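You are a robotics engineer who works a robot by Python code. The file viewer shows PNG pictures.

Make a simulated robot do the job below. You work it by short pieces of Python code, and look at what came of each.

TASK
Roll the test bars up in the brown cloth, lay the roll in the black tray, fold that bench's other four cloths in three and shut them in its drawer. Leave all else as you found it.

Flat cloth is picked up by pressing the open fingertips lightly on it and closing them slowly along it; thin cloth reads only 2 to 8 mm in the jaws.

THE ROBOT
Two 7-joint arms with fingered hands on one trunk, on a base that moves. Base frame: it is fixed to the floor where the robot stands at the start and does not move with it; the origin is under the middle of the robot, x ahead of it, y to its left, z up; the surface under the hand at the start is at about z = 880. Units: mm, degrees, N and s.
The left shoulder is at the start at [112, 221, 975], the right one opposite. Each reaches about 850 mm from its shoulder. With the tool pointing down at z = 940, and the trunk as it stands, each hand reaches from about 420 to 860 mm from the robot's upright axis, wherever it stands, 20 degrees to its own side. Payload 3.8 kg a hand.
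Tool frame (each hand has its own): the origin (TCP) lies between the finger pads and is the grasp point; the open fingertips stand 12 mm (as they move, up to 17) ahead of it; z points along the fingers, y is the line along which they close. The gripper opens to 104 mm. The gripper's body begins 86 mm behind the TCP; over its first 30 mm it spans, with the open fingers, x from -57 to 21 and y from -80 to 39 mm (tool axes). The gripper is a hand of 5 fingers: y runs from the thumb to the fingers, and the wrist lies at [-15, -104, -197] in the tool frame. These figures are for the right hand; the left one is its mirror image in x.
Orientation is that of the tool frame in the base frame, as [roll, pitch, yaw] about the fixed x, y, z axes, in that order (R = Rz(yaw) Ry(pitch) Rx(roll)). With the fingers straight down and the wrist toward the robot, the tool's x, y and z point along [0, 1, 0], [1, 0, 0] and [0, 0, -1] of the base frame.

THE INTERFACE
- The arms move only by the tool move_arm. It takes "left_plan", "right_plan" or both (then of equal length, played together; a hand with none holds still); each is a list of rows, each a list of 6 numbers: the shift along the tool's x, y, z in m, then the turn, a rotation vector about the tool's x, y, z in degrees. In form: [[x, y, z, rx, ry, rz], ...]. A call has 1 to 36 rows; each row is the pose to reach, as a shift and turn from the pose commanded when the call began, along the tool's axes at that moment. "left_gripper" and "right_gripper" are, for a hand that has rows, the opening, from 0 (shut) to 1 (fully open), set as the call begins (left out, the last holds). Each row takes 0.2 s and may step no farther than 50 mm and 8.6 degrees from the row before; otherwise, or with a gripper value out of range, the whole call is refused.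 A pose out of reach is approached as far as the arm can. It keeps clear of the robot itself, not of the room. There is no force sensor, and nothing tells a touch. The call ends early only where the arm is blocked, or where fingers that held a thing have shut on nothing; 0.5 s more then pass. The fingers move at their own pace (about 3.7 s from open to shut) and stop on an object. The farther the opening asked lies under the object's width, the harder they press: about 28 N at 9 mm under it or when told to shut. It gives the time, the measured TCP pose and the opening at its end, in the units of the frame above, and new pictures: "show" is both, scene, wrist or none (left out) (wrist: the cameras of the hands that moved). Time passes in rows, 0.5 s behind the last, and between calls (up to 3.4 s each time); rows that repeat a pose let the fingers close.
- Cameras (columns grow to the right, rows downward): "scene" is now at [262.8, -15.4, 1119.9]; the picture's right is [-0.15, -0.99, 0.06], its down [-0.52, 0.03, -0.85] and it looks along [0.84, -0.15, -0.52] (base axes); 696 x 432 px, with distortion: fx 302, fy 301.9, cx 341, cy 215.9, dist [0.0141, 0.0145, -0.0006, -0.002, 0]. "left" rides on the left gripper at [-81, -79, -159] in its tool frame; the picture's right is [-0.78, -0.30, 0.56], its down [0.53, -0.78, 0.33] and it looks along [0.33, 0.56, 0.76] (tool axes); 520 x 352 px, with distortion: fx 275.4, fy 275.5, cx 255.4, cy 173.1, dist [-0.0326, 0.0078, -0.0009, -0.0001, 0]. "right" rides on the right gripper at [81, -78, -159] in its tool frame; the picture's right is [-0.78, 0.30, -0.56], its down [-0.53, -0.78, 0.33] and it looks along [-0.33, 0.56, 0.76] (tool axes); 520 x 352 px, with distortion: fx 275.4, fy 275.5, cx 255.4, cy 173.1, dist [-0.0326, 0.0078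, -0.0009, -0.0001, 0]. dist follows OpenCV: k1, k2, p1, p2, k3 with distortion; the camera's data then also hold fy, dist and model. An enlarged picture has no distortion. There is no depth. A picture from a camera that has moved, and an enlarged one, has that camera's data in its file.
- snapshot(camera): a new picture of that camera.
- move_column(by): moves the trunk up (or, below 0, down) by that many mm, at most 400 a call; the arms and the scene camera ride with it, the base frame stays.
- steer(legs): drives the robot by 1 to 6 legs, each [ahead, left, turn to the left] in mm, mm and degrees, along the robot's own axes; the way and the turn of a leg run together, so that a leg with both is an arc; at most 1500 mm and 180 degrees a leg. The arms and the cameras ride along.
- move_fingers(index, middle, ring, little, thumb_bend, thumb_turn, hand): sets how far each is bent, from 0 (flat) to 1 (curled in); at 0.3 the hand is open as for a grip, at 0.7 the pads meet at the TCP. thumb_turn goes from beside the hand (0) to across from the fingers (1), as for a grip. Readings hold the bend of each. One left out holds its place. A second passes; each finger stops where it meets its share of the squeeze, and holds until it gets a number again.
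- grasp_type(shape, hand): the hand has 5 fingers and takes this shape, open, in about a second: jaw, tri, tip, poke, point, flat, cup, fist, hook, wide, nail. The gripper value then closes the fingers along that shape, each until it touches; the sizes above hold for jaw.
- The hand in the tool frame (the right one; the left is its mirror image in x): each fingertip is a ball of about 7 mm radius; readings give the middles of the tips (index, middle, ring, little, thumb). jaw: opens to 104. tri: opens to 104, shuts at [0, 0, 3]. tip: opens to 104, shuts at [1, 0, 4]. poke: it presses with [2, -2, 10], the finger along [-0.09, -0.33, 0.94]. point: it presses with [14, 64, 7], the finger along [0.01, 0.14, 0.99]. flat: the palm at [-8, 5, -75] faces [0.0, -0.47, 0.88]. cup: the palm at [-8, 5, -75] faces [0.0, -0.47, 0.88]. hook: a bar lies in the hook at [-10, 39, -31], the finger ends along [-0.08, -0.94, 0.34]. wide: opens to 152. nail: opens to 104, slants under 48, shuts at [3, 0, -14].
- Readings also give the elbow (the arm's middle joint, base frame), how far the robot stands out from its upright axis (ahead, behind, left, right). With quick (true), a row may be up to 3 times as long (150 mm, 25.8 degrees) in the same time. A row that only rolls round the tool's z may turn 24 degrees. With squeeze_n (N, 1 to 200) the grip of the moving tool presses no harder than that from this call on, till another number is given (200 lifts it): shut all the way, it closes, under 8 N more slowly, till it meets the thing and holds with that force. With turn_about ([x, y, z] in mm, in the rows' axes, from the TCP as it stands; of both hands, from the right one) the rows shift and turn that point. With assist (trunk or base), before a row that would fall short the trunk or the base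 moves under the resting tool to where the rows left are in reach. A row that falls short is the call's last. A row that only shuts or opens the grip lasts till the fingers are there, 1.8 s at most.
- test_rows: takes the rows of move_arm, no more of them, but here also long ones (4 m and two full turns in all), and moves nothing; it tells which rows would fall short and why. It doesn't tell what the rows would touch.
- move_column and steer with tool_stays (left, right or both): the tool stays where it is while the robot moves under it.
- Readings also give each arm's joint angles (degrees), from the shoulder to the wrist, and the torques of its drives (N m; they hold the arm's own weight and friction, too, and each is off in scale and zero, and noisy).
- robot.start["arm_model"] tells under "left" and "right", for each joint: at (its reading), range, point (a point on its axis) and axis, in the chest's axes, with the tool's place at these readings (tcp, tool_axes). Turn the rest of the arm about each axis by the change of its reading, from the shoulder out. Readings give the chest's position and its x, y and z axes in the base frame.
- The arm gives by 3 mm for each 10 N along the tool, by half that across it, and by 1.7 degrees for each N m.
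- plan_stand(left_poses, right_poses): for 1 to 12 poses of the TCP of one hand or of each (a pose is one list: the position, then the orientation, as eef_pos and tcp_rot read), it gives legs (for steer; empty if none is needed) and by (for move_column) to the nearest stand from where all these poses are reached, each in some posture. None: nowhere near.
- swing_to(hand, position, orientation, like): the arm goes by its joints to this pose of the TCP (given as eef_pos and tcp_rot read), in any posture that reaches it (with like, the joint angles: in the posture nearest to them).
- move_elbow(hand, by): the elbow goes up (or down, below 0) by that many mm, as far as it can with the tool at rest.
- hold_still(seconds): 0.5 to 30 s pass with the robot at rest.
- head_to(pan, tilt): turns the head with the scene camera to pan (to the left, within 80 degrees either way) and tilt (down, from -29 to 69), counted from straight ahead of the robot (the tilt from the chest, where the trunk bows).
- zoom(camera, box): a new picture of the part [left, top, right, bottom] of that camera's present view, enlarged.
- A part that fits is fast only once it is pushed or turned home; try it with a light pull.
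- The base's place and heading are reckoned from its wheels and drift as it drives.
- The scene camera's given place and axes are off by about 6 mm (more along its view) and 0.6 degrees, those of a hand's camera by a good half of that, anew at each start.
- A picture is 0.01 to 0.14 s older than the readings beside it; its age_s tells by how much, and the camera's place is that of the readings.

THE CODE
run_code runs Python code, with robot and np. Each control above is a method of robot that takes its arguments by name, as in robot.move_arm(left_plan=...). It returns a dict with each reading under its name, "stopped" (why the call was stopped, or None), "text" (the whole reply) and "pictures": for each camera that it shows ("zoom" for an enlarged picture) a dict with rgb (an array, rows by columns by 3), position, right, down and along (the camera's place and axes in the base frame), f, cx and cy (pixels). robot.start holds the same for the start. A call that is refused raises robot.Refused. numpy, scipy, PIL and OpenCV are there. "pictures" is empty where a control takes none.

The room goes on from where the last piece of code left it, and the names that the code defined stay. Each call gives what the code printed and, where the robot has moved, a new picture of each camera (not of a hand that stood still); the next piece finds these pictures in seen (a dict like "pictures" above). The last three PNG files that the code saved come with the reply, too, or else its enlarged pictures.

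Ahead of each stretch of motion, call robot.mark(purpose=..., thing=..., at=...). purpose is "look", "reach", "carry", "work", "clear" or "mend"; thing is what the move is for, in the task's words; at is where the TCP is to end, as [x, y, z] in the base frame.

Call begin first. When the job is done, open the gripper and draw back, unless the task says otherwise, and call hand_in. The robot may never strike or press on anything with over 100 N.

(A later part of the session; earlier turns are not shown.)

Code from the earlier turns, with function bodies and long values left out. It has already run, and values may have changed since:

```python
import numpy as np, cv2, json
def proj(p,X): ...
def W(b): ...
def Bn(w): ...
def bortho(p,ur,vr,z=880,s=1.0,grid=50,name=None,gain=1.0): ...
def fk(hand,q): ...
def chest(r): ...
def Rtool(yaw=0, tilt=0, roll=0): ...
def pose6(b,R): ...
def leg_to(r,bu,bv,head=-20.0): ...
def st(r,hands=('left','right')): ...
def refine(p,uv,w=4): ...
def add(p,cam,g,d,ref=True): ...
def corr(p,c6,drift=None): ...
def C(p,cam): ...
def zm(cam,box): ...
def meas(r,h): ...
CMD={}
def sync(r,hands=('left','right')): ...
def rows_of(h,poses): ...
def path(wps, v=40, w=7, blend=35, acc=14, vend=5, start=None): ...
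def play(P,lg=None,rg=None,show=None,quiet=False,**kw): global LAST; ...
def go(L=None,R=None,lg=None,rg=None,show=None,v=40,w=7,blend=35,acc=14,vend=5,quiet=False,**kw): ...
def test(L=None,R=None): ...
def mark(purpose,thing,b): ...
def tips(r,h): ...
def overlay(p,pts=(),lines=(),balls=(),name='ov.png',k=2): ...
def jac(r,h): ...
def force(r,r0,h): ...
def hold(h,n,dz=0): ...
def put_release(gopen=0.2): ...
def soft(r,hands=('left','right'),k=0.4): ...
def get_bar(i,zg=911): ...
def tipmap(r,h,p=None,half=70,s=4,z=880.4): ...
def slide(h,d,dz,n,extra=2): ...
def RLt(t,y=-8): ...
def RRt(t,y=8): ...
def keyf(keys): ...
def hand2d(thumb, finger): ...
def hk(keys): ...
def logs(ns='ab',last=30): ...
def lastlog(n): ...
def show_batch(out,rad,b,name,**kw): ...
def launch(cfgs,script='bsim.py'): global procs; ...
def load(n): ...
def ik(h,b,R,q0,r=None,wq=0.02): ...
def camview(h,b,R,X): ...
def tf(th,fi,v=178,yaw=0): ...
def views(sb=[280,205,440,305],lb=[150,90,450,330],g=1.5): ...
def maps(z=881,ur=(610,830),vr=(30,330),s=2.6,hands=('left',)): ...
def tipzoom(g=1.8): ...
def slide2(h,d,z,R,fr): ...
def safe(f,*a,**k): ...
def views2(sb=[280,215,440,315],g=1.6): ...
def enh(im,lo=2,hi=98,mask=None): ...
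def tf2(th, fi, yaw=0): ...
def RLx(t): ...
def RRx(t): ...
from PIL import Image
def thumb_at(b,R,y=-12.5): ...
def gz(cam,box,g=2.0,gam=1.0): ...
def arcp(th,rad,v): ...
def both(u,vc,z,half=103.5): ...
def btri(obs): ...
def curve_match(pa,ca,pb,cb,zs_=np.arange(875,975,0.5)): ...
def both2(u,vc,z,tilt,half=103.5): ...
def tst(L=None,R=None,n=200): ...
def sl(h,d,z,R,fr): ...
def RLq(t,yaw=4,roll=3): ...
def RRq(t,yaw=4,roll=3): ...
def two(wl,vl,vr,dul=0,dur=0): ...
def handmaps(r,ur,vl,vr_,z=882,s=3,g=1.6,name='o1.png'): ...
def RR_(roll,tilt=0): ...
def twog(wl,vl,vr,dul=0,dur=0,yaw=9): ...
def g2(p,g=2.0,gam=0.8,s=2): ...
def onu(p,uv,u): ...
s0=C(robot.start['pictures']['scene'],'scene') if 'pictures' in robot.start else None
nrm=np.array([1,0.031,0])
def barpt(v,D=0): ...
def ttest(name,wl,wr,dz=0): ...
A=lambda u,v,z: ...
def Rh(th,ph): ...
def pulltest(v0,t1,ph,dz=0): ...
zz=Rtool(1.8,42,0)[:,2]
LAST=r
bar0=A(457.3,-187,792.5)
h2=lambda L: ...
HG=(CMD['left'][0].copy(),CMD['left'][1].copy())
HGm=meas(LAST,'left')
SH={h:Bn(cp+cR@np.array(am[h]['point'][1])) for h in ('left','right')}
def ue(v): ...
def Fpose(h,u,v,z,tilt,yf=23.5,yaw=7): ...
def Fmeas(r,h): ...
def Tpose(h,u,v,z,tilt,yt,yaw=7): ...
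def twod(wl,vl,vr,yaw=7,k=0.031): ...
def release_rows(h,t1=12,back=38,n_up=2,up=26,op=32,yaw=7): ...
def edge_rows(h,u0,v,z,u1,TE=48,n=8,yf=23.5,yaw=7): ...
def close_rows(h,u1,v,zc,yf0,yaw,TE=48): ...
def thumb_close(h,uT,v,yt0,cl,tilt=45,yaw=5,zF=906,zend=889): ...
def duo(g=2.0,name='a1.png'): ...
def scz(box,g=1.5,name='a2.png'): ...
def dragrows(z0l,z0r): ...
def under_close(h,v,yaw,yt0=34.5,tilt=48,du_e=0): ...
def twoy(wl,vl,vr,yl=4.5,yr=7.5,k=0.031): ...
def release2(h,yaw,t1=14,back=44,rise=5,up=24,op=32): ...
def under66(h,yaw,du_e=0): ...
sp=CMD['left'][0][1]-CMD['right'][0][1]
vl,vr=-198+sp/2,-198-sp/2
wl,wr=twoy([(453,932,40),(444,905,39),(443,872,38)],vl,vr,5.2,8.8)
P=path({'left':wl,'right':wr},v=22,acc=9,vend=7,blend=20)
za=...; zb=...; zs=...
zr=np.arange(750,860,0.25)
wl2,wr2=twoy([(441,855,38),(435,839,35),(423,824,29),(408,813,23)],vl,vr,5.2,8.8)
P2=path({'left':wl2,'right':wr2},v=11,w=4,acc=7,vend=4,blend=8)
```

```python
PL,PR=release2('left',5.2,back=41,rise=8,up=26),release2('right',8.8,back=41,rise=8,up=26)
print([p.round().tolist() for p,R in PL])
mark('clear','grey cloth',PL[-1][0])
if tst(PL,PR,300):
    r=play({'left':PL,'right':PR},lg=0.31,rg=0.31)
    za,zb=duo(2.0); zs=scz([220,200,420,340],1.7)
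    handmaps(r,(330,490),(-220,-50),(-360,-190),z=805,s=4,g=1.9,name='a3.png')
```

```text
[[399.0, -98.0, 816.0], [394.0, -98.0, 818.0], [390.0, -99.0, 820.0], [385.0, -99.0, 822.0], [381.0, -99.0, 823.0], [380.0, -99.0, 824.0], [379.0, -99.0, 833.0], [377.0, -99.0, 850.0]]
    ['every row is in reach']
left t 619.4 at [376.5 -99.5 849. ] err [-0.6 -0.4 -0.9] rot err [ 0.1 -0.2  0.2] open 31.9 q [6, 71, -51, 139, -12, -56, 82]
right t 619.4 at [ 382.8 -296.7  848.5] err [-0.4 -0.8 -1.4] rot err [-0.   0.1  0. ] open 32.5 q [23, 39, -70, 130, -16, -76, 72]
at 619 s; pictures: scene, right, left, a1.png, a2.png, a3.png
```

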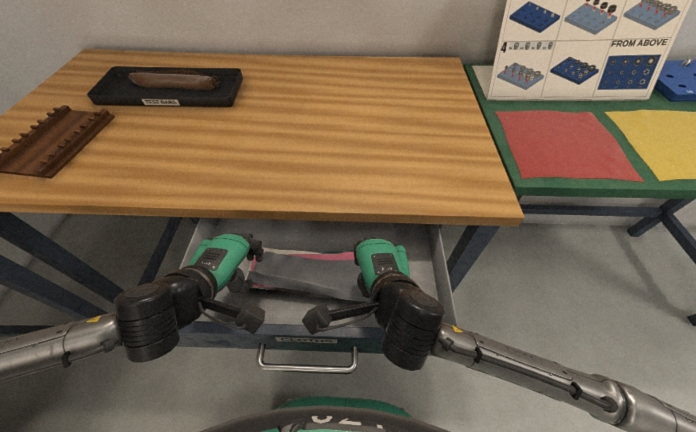

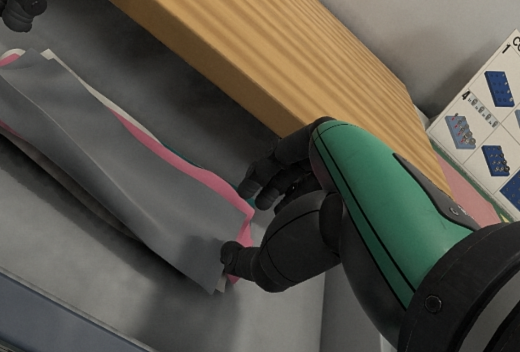

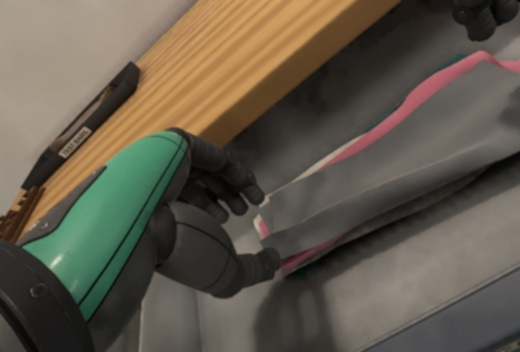

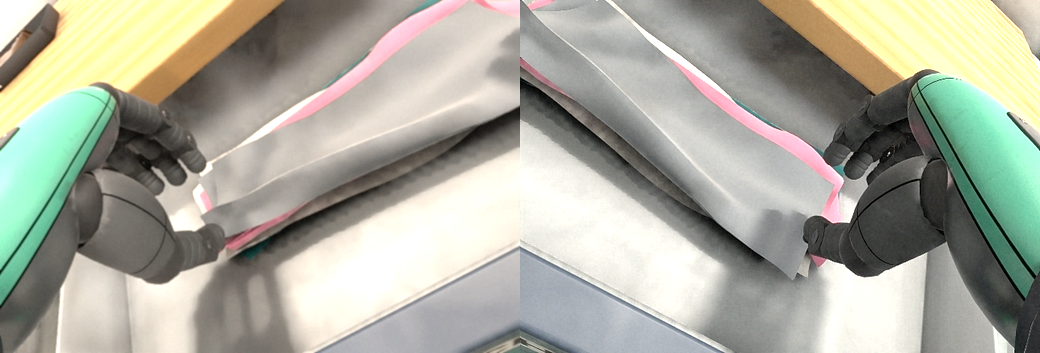

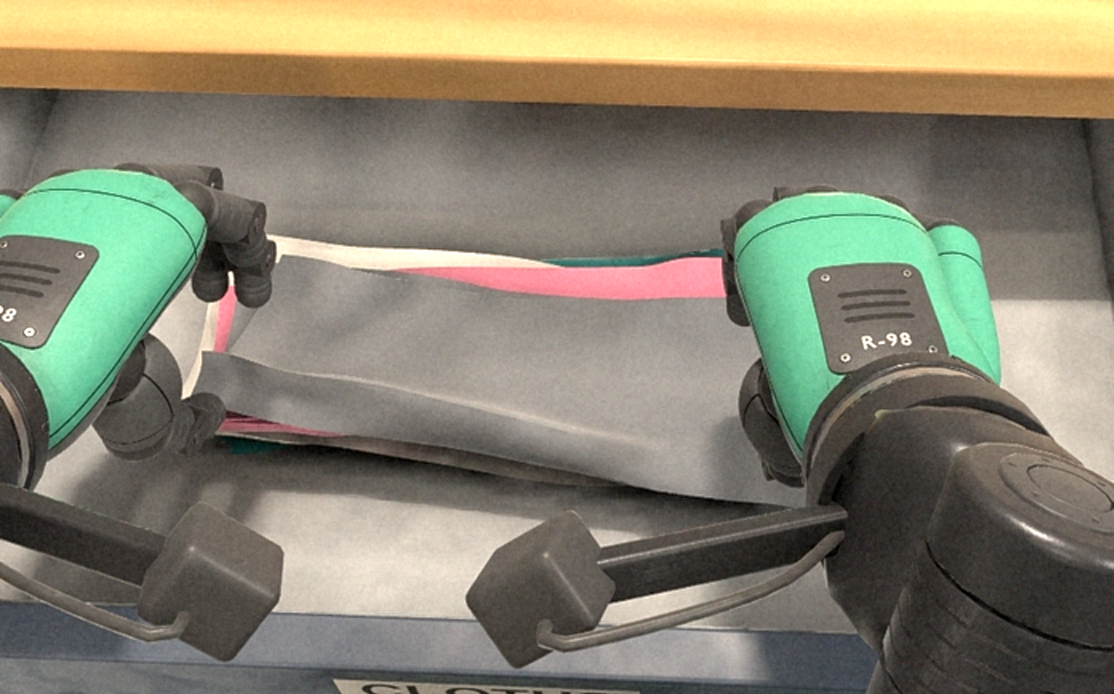

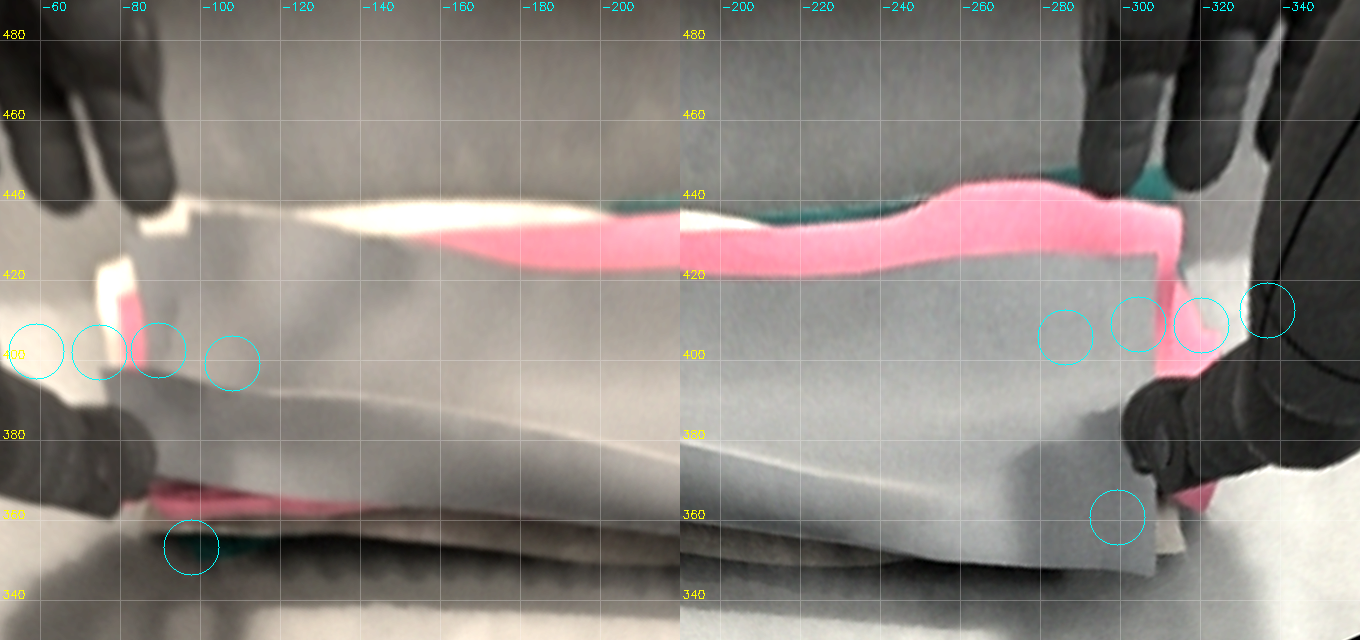

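```python
zr=np.arange(770,860,0.25)
print('crest L',curve_match(zs,np.array([(206,352),(250,362),(300,374),(400,388),(500,413)])/1.6,za,[(205,210),(250,187),(310,158),(370,143),(440,122)],zr))
print('crest R',curve_match(zs,np.array([(300,374),(400,388),(500,413),(600,440)])/1.6,zb,[(0,22),(30,35),(70,72),(110,125),(150,170),(190,210)],zr))
print('near R',curve_match(zs,np.array([(560,472),(660,491),(760,503)])/1.6,zb,[(100,150),(140,185),(190,217),(235,252),(275,279)],zr))
a,im=gz('right',[0,0,150,150],2.3,0.8); Image.fromarray(cv2.resize(im,None,fx=2,fy=2,interpolation=cv2.INTER_CUBIC)).save('a1.png')
a,im=gz('left',[245,170,375,300],2.3,0.8); Image.fromarray(cv2.resize(im,None,fx=2,fy=2,interpolation=cv2.INTER_CUBIC)).save('a2.png')
```

```text
crest L [[ 3.876e+02 -7.970e+01  8.188e+02  9.800e+00]
 [ 3.791e+02 -1.015e+02  8.300e+02  2.000e-01]
 [ 3.731e+02 -1.229e+02  8.352e+02  2.000e-01]
 [ 3.726e+02 -1.596e+02  8.298e+02  1.000e-01]
 [ 3.740e+02 -1.950e+02  8.102e+02  2.000e-01]]
crest R [[ 3.855e+02 -1.150e+02  8.090e+02  1.000e-01]
 [ 4.005e+02 -1.461e+02  7.700e+02  1.500e+00]
 [ 3.923e+02 -1.889e+02  7.700e+02  9.200e+00]
 [ 3.833e+02 -2.310e+02  7.700e+02  1.100e+01]]
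near R [[ 3.687e+02 -2.163e+02  7.700e+02  1.500e+00]
 [ 3.478e+02 -2.580e+02  8.090e+02  1.000e-01]
 [ 3.464e+02 -2.950e+02  8.075e+02  1.000e-01]]
at 619 s; pictures: a1.png, a2.png
```

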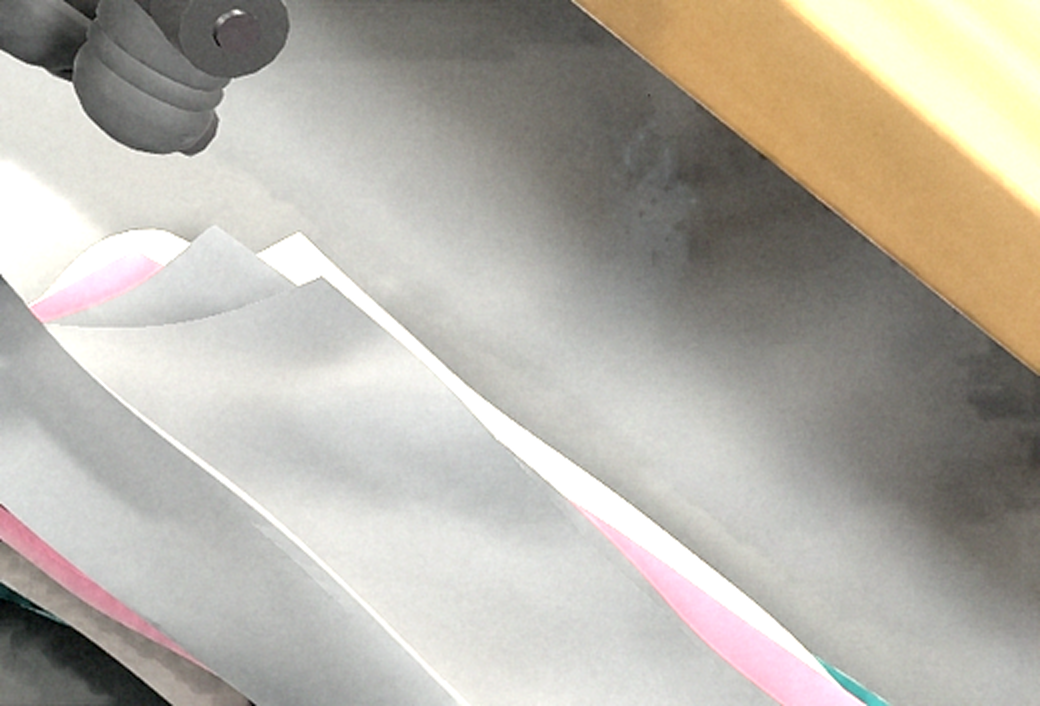

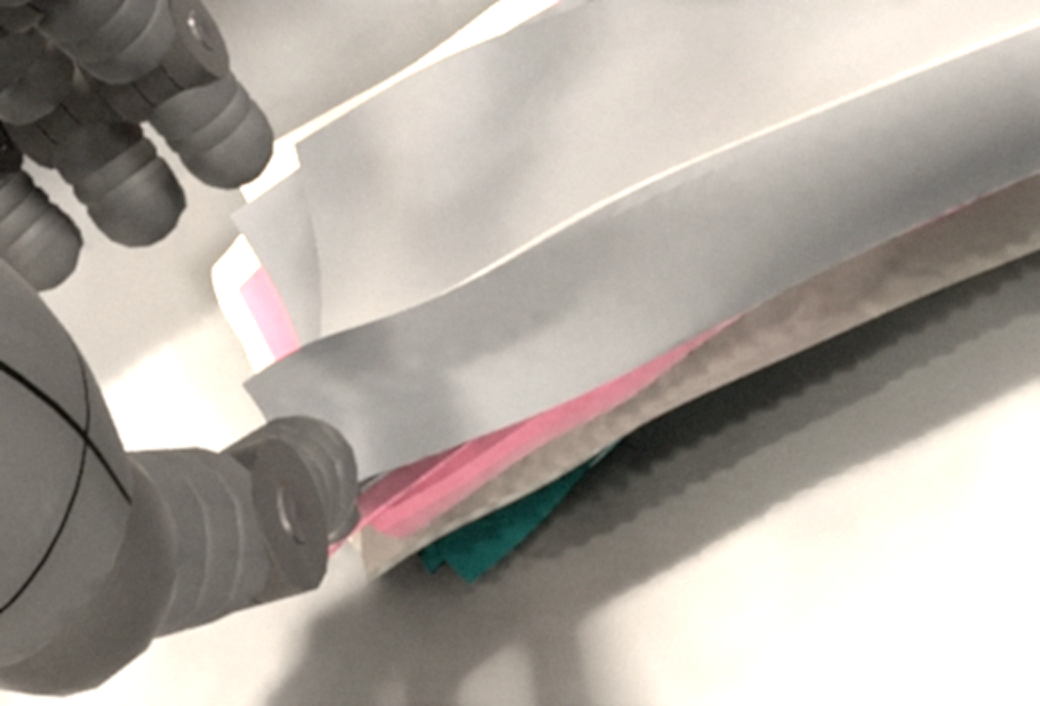

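```python
aR=zm('right',[0,0,150,150]); aL=zm('left',[245,170,375,300])
print('C corner',btri([(aR,(161,138.5)),(aL,(148.5,73.5))]))
print('B corner',btri([(aR,(107.5,112.5)),(aL,(116,108.5))]))
print('crest end',btri([(zs,np.array((203,352))/1.6),(aL,(122.5,191.5))]))
zr=np.arange(790,860,0.25)
print(curve_match(aL,np.array([(330,340),(440,298),(560,228),(700,160)])/2,aR,np.array([(0,275),(47,327),(130,415),(230,487),(330,570),(465,706)])/2,zr))
```

```text
C corner (array([447.2, -93.9, 794.2]), ([0.6, 0.6],))
B corner (array([444.7, -75.1, 790.6]), ([0.7, 0.7],))
crest end (array([390.2, -78.1, 813.8]), ([1.4, 1.4],))
[[ 3.987e+02 -9.040e+01  8.010e+02  1.000e-01]
 [ 3.908e+02 -1.117e+02  8.058e+02  1.000e-01]
 [ 3.849e+02 -1.344e+02  8.130e+02  0.000e+00]
 [ 3.821e+02 -1.563e+02  8.132e+02  1.000e-01]]
at 619 s; pictures: 1179_zoom.png, 1180_zoom.png
```

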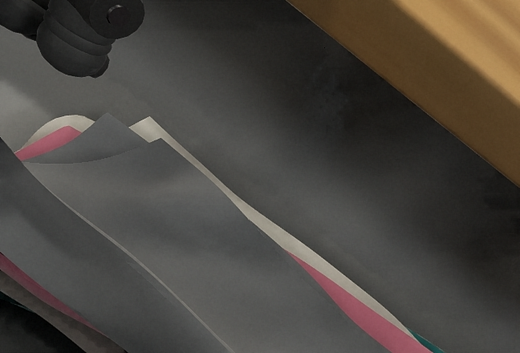

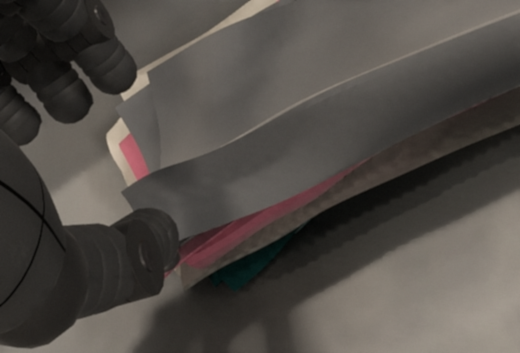

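```python
Rg=HG[1]; p0=HGm[0]+A(-1,0,1.5); print(p0)
wl=[(A(392,-103,882),Rtool(-3,30,-5)),(A(380,-116,912),Rh(46,15)),(p0+A(0,40,116),Rh(47,23)),(p0+A(-6,2,34),Rg)]
wr=[(A(395,-305,900),RRq(14,8)),(A(415,-340,945),RRq(12,7)),(A(445,-440,965),RRq(10,5)),(A(455,-480,965),RRq(10,4))]
P=path({'left':wl,'right':wr},v=36,blend=[20,35,20],vend=6)
for p,R in P['left']: w=p+R@A(15,-104,-197); print(p.round(),'thumb',(p+R@A(0,-23,3)).round(),np.linalg.norm(w-SH['left']).round())
fin=[(p0+A(-3,1,18),Rg),(p0+A(-1,0,6),Rg),(p0,Rg)]
if tst(P['left']+fin,P['right']+[P['right'][-1]]*3,300):
    mark('reach','drawer handle',p0)
    k=3
    r=play({h:P[h][:k] for h in P},quiet=True)
    r=play({h:P[h][k:] for h in P},lg=0.27)
    a,im=gz('left',[180,130,400,290],2.5,0.8); Image.fromarray(cv2.resize(im,None,fx=2,fy=2,interpolation=cv2.INTER_CUBIC)).save('a1.png'); HL=a
    print(proj(a,[W(bar0-nrm*227+A(0,dv,0)) for dv in (-20,-60)])*2)
    a,im=gz('scene',[235,225,395,315],1.7,0.9); PILE4=a; Image.fromarray(cv2.resize(im,None,fx=2,fy=2,interpolation=cv2.INTER_CUBIC)).save('a2.png')
```

```text
[ 233.16751442 -191.34979798  788.4       ]
[ 379. -100.  855.] thumb [358. -98. 845.] 273.0
[ 384. -101.  865.] thumb [ 364. -100.  854.] 271.0
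[ 390. -103.  878.] thumb [ 371. -103.  864.] 271.0
[ 389. -106.  889.] thumb [ 372. -107.  874.] 272.0
[ 385. -111.  900.] thumb [ 369. -112.  883.] 276.0
[ 369. -118.  910.] thumb [ 354. -119.  891.] 279.0
[ 336. -127.  910.] thumb [ 322. -128.  891.] 274.0
[ 303. -134.  908.] thumb [ 290. -136.  889.] 271.0
[ 271. -142.  906.] thumb [ 257. -144.  888.] 272.0
[ 239. -151.  901.] thumb [ 225. -153.  883.] 278.0
[ 231. -166.  873.] thumb [ 216. -167.  856.] 294.0
[ 229. -179.  844.] thumb [ 212. -181.  828.] 310.0
[ 228. -187.  827.] thumb [ 211. -189.  812.] 319.0
[ 227. -189.  822.] thumb [ 210. -191.  807.] 322.0
    ['every row is in reach']
left t 623.1 at [ 226.9 -190.3  820.2] err [-0.3 -0.9 -2.2] rot err [-0.  -0.   0.1] open 25.7 q [-20, 59, -68, 129, -91, -60, 128]
right t 623.1 at [ 454.4 -480.8  963.4] err [-0.6 -0.8 -1.6] rot err [0.1 0.  0.1] open 32.5 q [25, 74, -37, 139, 30, -63, 63]
[[561.95924913 481.02944319]
 [784.16399202 403.07825918]]
at 623 s; pictures: scene, right, left, a1.png, a2.png
```

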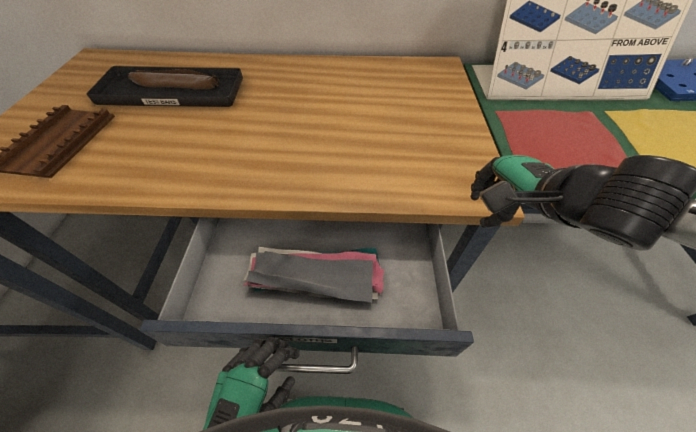

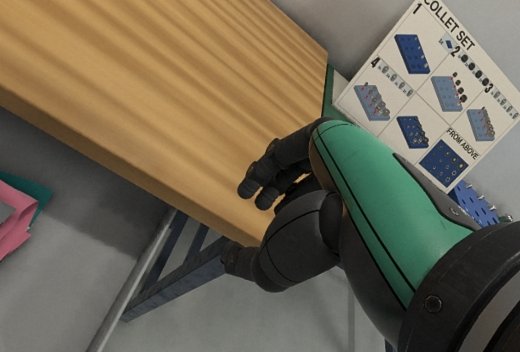

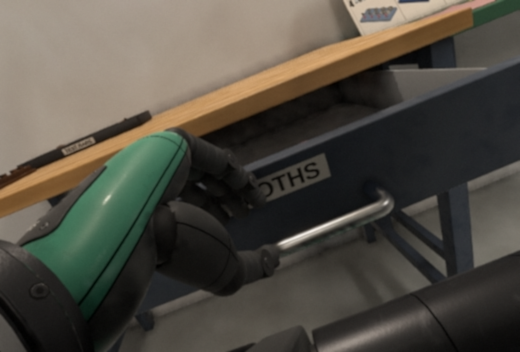

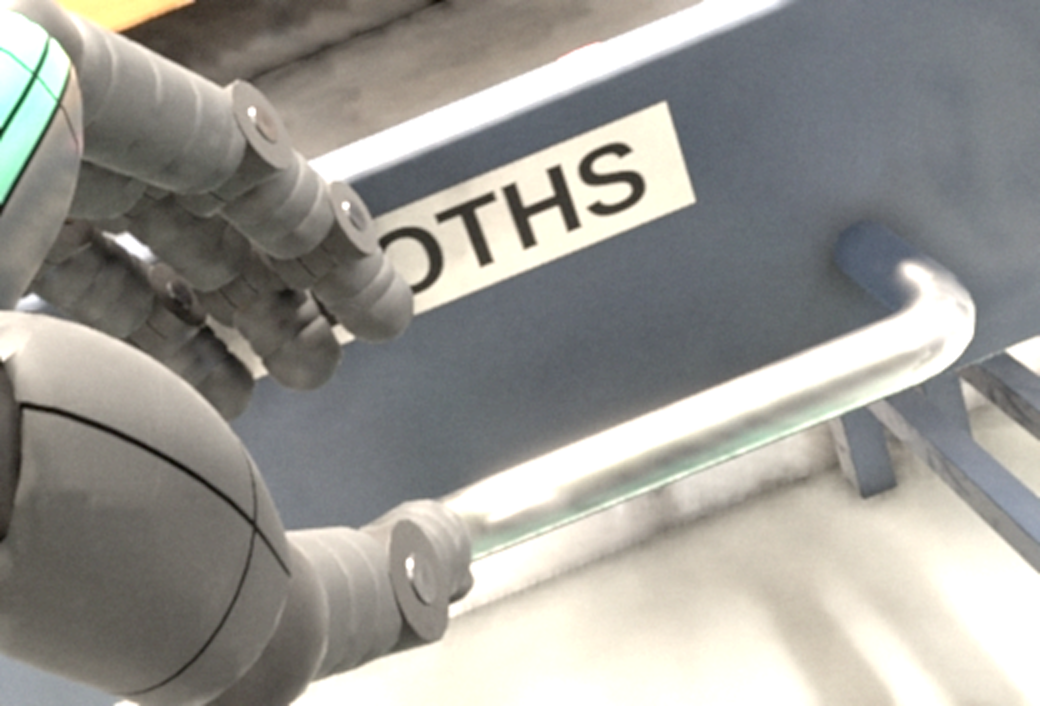

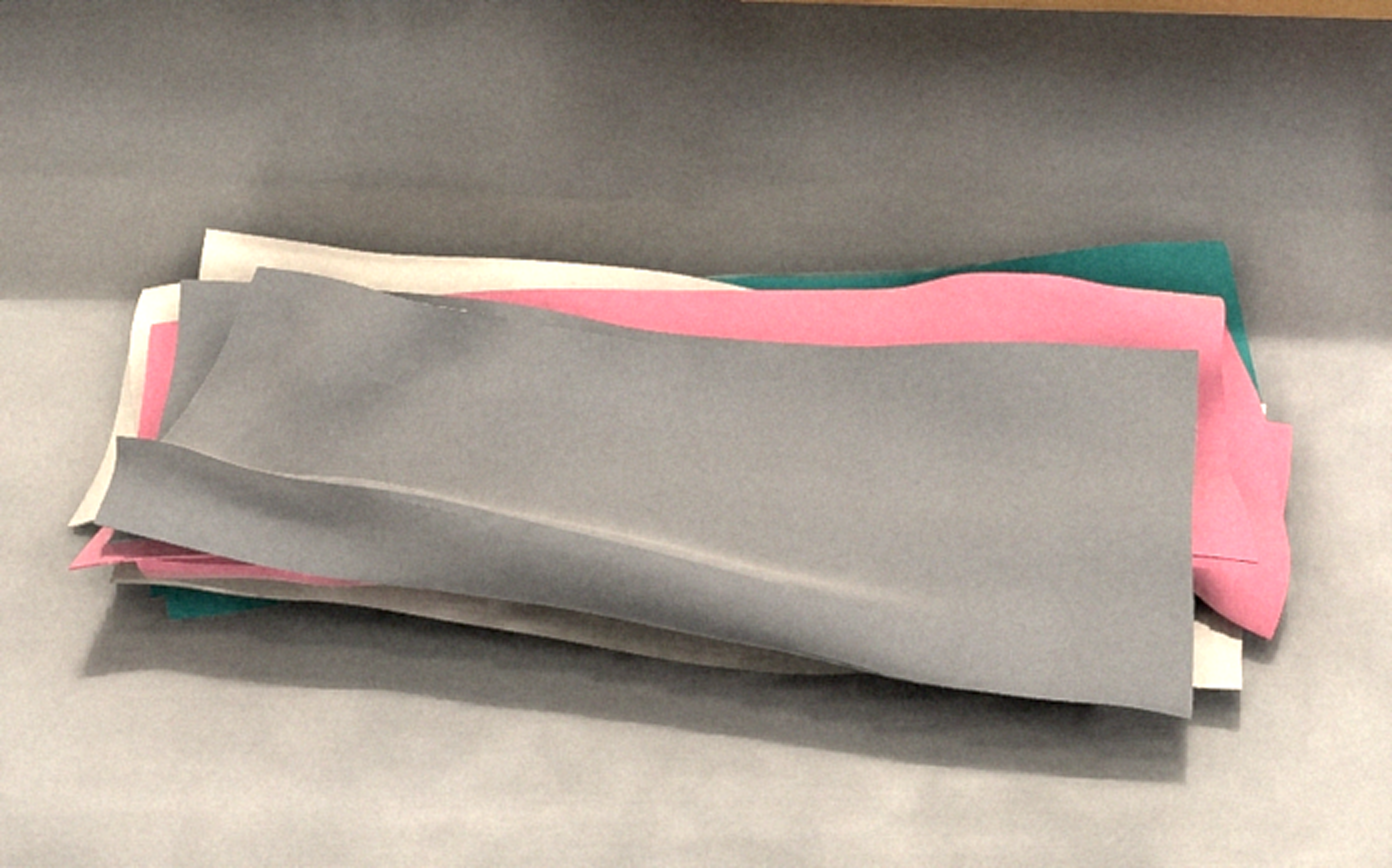

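```python
fin=[(p0+A(-3,1,19),Rg),(p0+A(-1,0.5,7),Rg),(p0+A(0,0.5,1.5),Rg)]
end=A(461,-186.2,790.5)
push=path({'left':[(A(350,-188.5,790),Rh(38,23)),(end-nrm*8,Rh(42,23))]},v=18,acc=4,vend=4,start={'left':fin[-1]})['left']+[(end-nrm*4,Rh(42,23)),(end,Rh(42,23)),(end+nrm*3,Rh(42,23))]
if tst(fin+push,None,300):
    r=play({'left':fin}); 
    r=play({'left':hold('left',1)},lg=0,squeeze_n=20); print(np.array(r['left_fingertips']).tolist()); r0=r
    if r['left_opening']>3:
        mark('work','drawer',end)
        r=safe(play,{'left':push}); print(np.array(r['left_fingertips']).tolist())
        a,im=gz('left',[180,60,520,290],2.5,0.8); Image.fromarray(cv2.resize(im,None,fx=2,fy=2,interpolation=cv2.INTER_CUBIC)).save('a1.png'); HL2=a
```

```text
['every row is in reach']
left t 624.1 at [ 232.7 -191.5  788.2] err [-0.5 -0.6 -1.7] rot err [ 0.1 -0.1  0.1] open 25.7 q [-18, 56, -68, 122, -92, -59, 132]
left t 625.9 at [ 233.6 -191.9  786.6] err [ 0.4 -1.  -3.3] rot err [ 0.2  0.  -0.1] open 3.4 q [-18, 55, -68, 121, -92, -59, 132]
[[-6.0, 11.9, 4.0], [10.6, 6.9, 3.1], [26.7, 4.6, 0.7], [41.5, 9.7, -13.1], [-0.9, -7.0, 3.9]]
left t 630.1 at [ 462.  -187.2  786.3] err [-2.  -1.1 -4.2] rot err [ 0.3  0.2 -0. ] open 2.8 q [6, 43, -57, 103, -79, -38, 132]
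[[-5.7, 10.9, 3.7], [11.3, 4.2, 2.8], [27.3, 4.1, -0.1], [41.3, 9.3, -13.0], [-0.9, -6.5, 2.1]]
at 630 s; pictures: scene, left, a1.png
```

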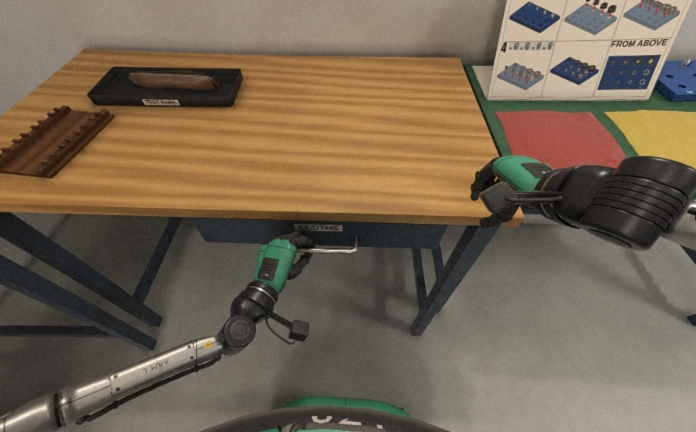

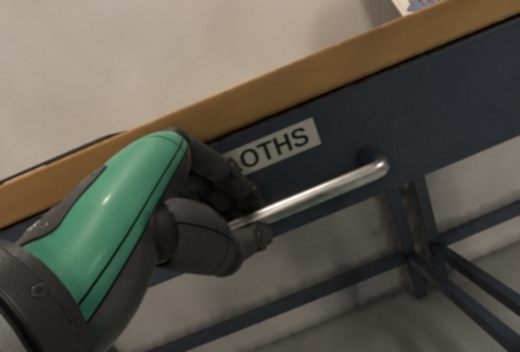

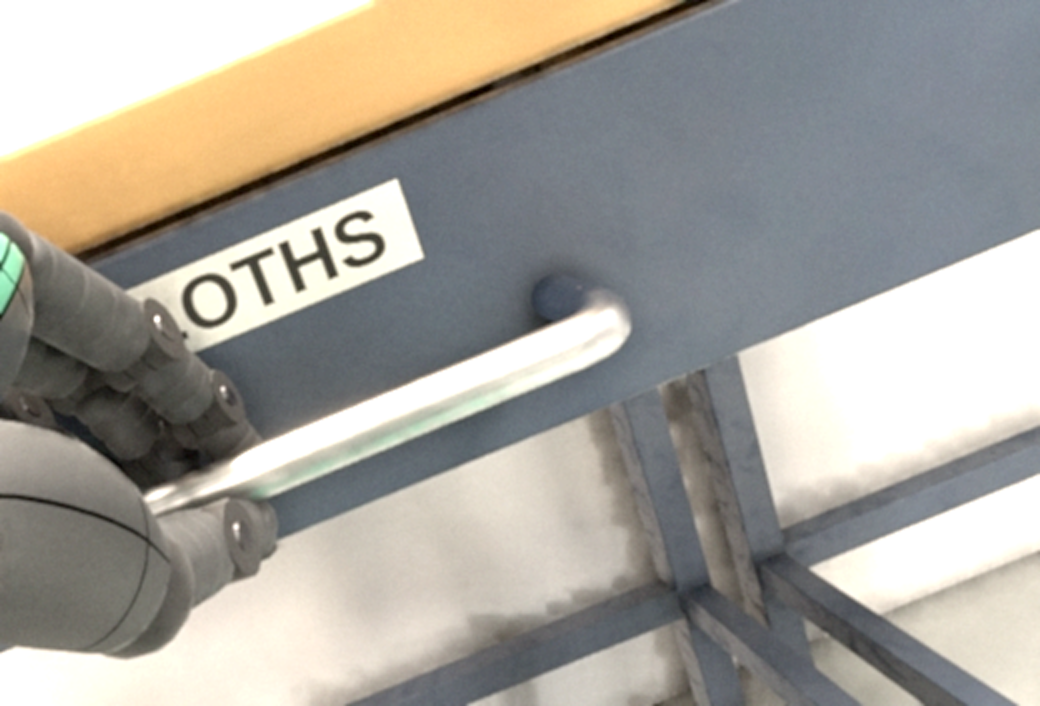

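```python
a,im=gz('scene',[290,208,370,258],2.0,0.8); im=cv2.resize(im,None,fx=2,fy=2,interpolation=cv2.INTER_CUBIC); FS=a
for X in [(493.2,-250.1,840.1),(493.0,-250.6,818.5),(493.6,-279.9,796.3)]:
    q=(proj(a,W(X))[0]+0.5)*2-0.5; cv2.drawMarker(im,tuple(int(round(t)) for t in q),(255,0,0),cv2.MARKER_CROSS,14,1); print(q,(proj(a,W(A(*X)-nrm*5))[0]+0.5)*2-0.5)
Image.fromarray(im).save('a1.png'); print(force(LAST,r0,'left'))
```

```text
[907.81414566 289.2374726 ] [906.24670018 323.83885399]
[912.05312331 394.99235368] [910.54821741 429.17012363]
[1147.65568097  505.54205546] [1147.29145087  539.36026596]
[-33.3  11.2   8.2]
at 630 s; pictures: a1.png
```

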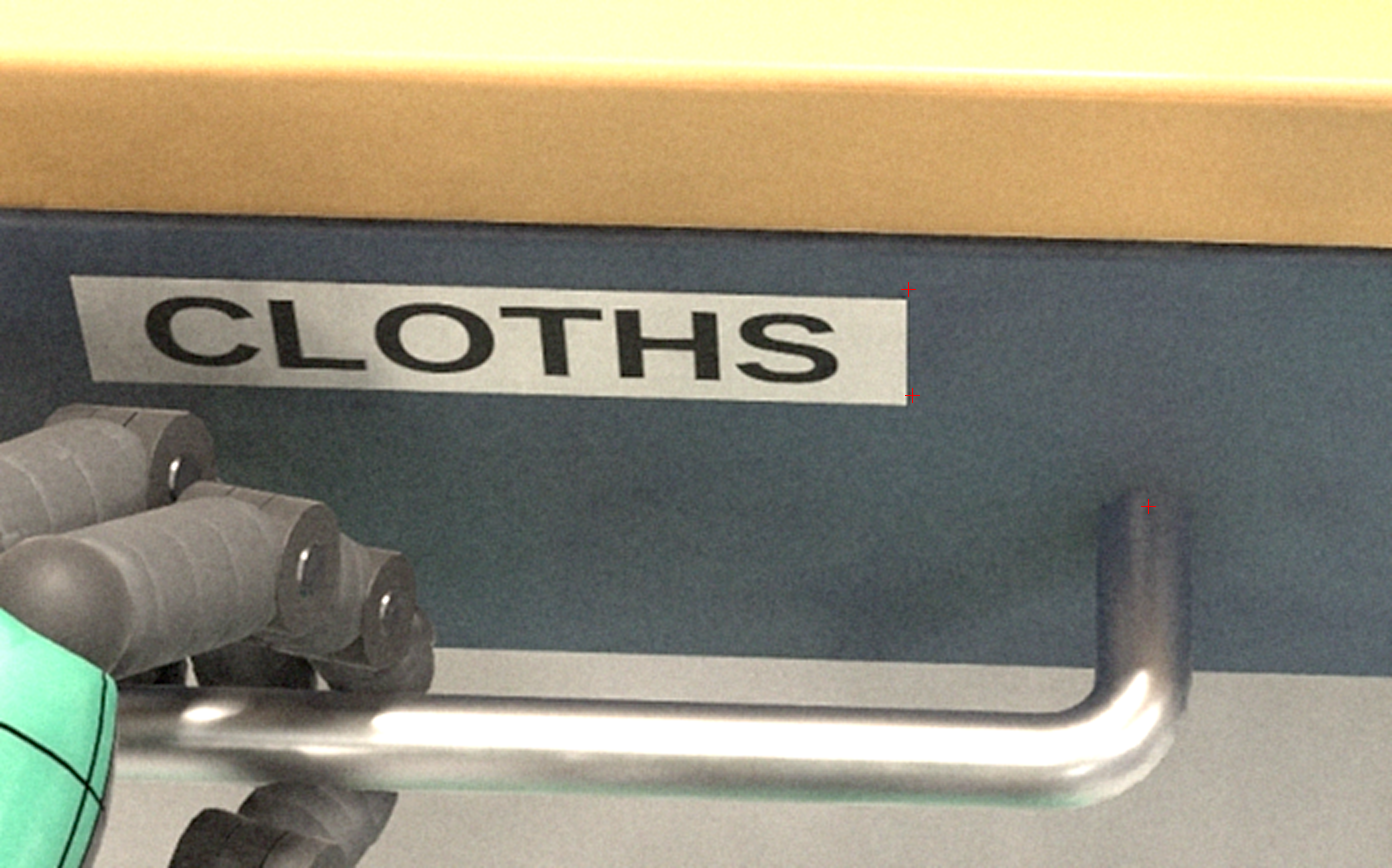

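```python
rp=LAST
p,R=CMD['left']
r=play({'left':[(p+nrm*3.5+A(0,0,-0.5),R)]}); print(force(r,rp,'left'))
a,im=gz('scene',[290,208,370,258],2.0,0.8); im=cv2.resize(im,None,fx=2,fy=2,interpolation=cv2.INTER_CUBIC)
for X in [(493.2,-250.1,840.1),(493.0,-250.6,818.5),(493.6,-279.9,796.3)]:
    q=(proj(a,W(X))[0]+0.5)*2-0.5; cv2.drawMarker(im,tuple(int(round(t)) for t in q),(255,0,0),cv2.MARKER_CROSS,14,1)
Image.fromarray(im).save('a1.png')
```

```text
left t 630.5 at [ 463.9 -187.2  786.1] err [-3.6 -1.2 -3.9] rot err [ 0.3  0.2 -0.1] open 2.5 q [7, 43, -57, 102, -79, -38, 132]
[-4.5  0.4  0.6]
at 630 s; pictures: scene, a1.png
```

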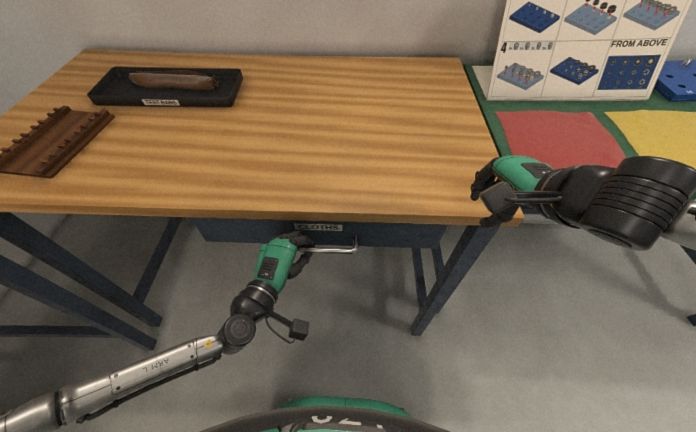

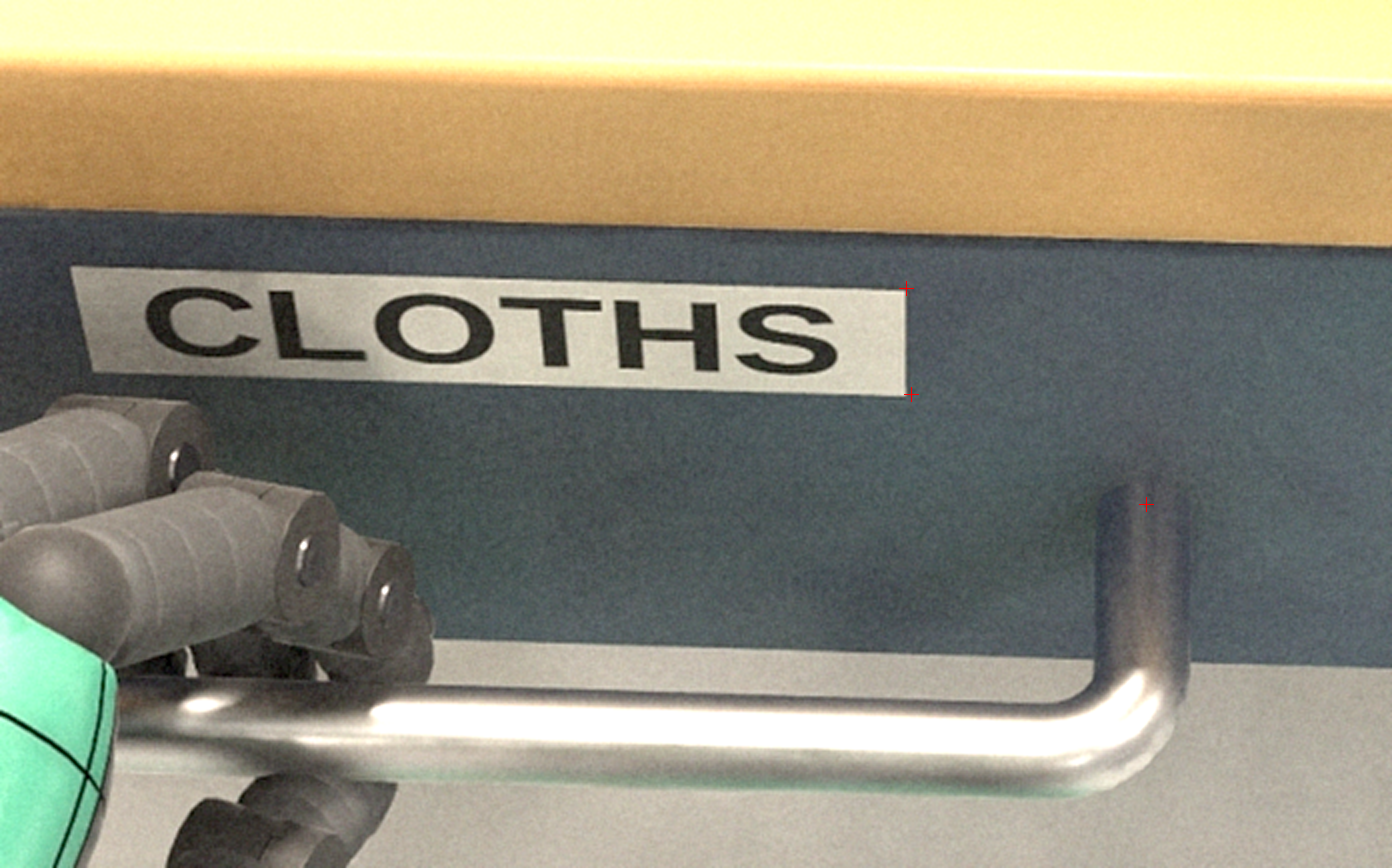

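```python
R0=Rh(42,23); g=A(459.5,-186.5,791.5)
out=g-zz*85+A(0,15,0)
mark('clear','drawer handle',out)
rows=[(A(464,-186.5,789),R0),(A(463,-186.5,789.5),R0),(A(461,-186.5,790.5),R0),(g,R0)]
P=path({'left':[(g-zz*40,R0),(out,R0)]},v=25,acc=9,vend=5,start={'left':rows[-1]})['left']
if tst(rows+P):
    r=play({'left':rows},lg=0.27)
    r=play({'left':P})
    a,im=gz('scene',[290,208,370,258],2.0,0.8); im=cv2.resize(im,None,fx=2,fy=2,interpolation=cv2.INTER_CUBIC)
    for X in [(493.2,-250.1,840.1),(493.0,-250.6,818.5),(493.6,-279.9,796.3)]:
        q=(proj(a,W(X))[0]+0.5)*2-0.5; cv2.drawMarker(im,tuple(int(round(t)) for t in q),(255,0,0),cv2.MARKER_CROSS,14,1)
    Image.fromarray(im).save('a1.png')
    a,im=gz('scene',[80,50,255,120],2.0,0.85); Image.fromarray(cv2.resize(im,None,fx=2,fy=2,interpolation=cv2.INTER_CUBIC)).save('a2.png')
    sc=C(robot.snapshot(camera='scene')['pictures']['scene'],'scene')
    b1=bortho(sc,(480,1050),(-650,600),z=884,s=1.0,grid=50,gain=1.3); b0=bortho(s0,(480,1050),(-650,600),z=884,s=1.0,grid=50,gain=1.3)
    Image.fromarray(np.vstack([b1,b0])).save('a3.png')
```

```text
['every row is in reach']
left t 631.7 at [ 459.2 -186.8  790.8] err [-0.3 -0.3 -0.7] rot err [0.2 0.  0.1] open 30.1 q [6, 44, -57, 104, -79, -38, 131]
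left t 633.4 at [ 402.5 -173.8  853.3] err [-0.1 -0.5 -1.4] rot err [0.2 0.2 0.3] open 28.5 q [-2, 56, -56, 124, -72, -45, 124]
at 633 s; pictures: scene, left, a1.png, a2.png, a3.png
```

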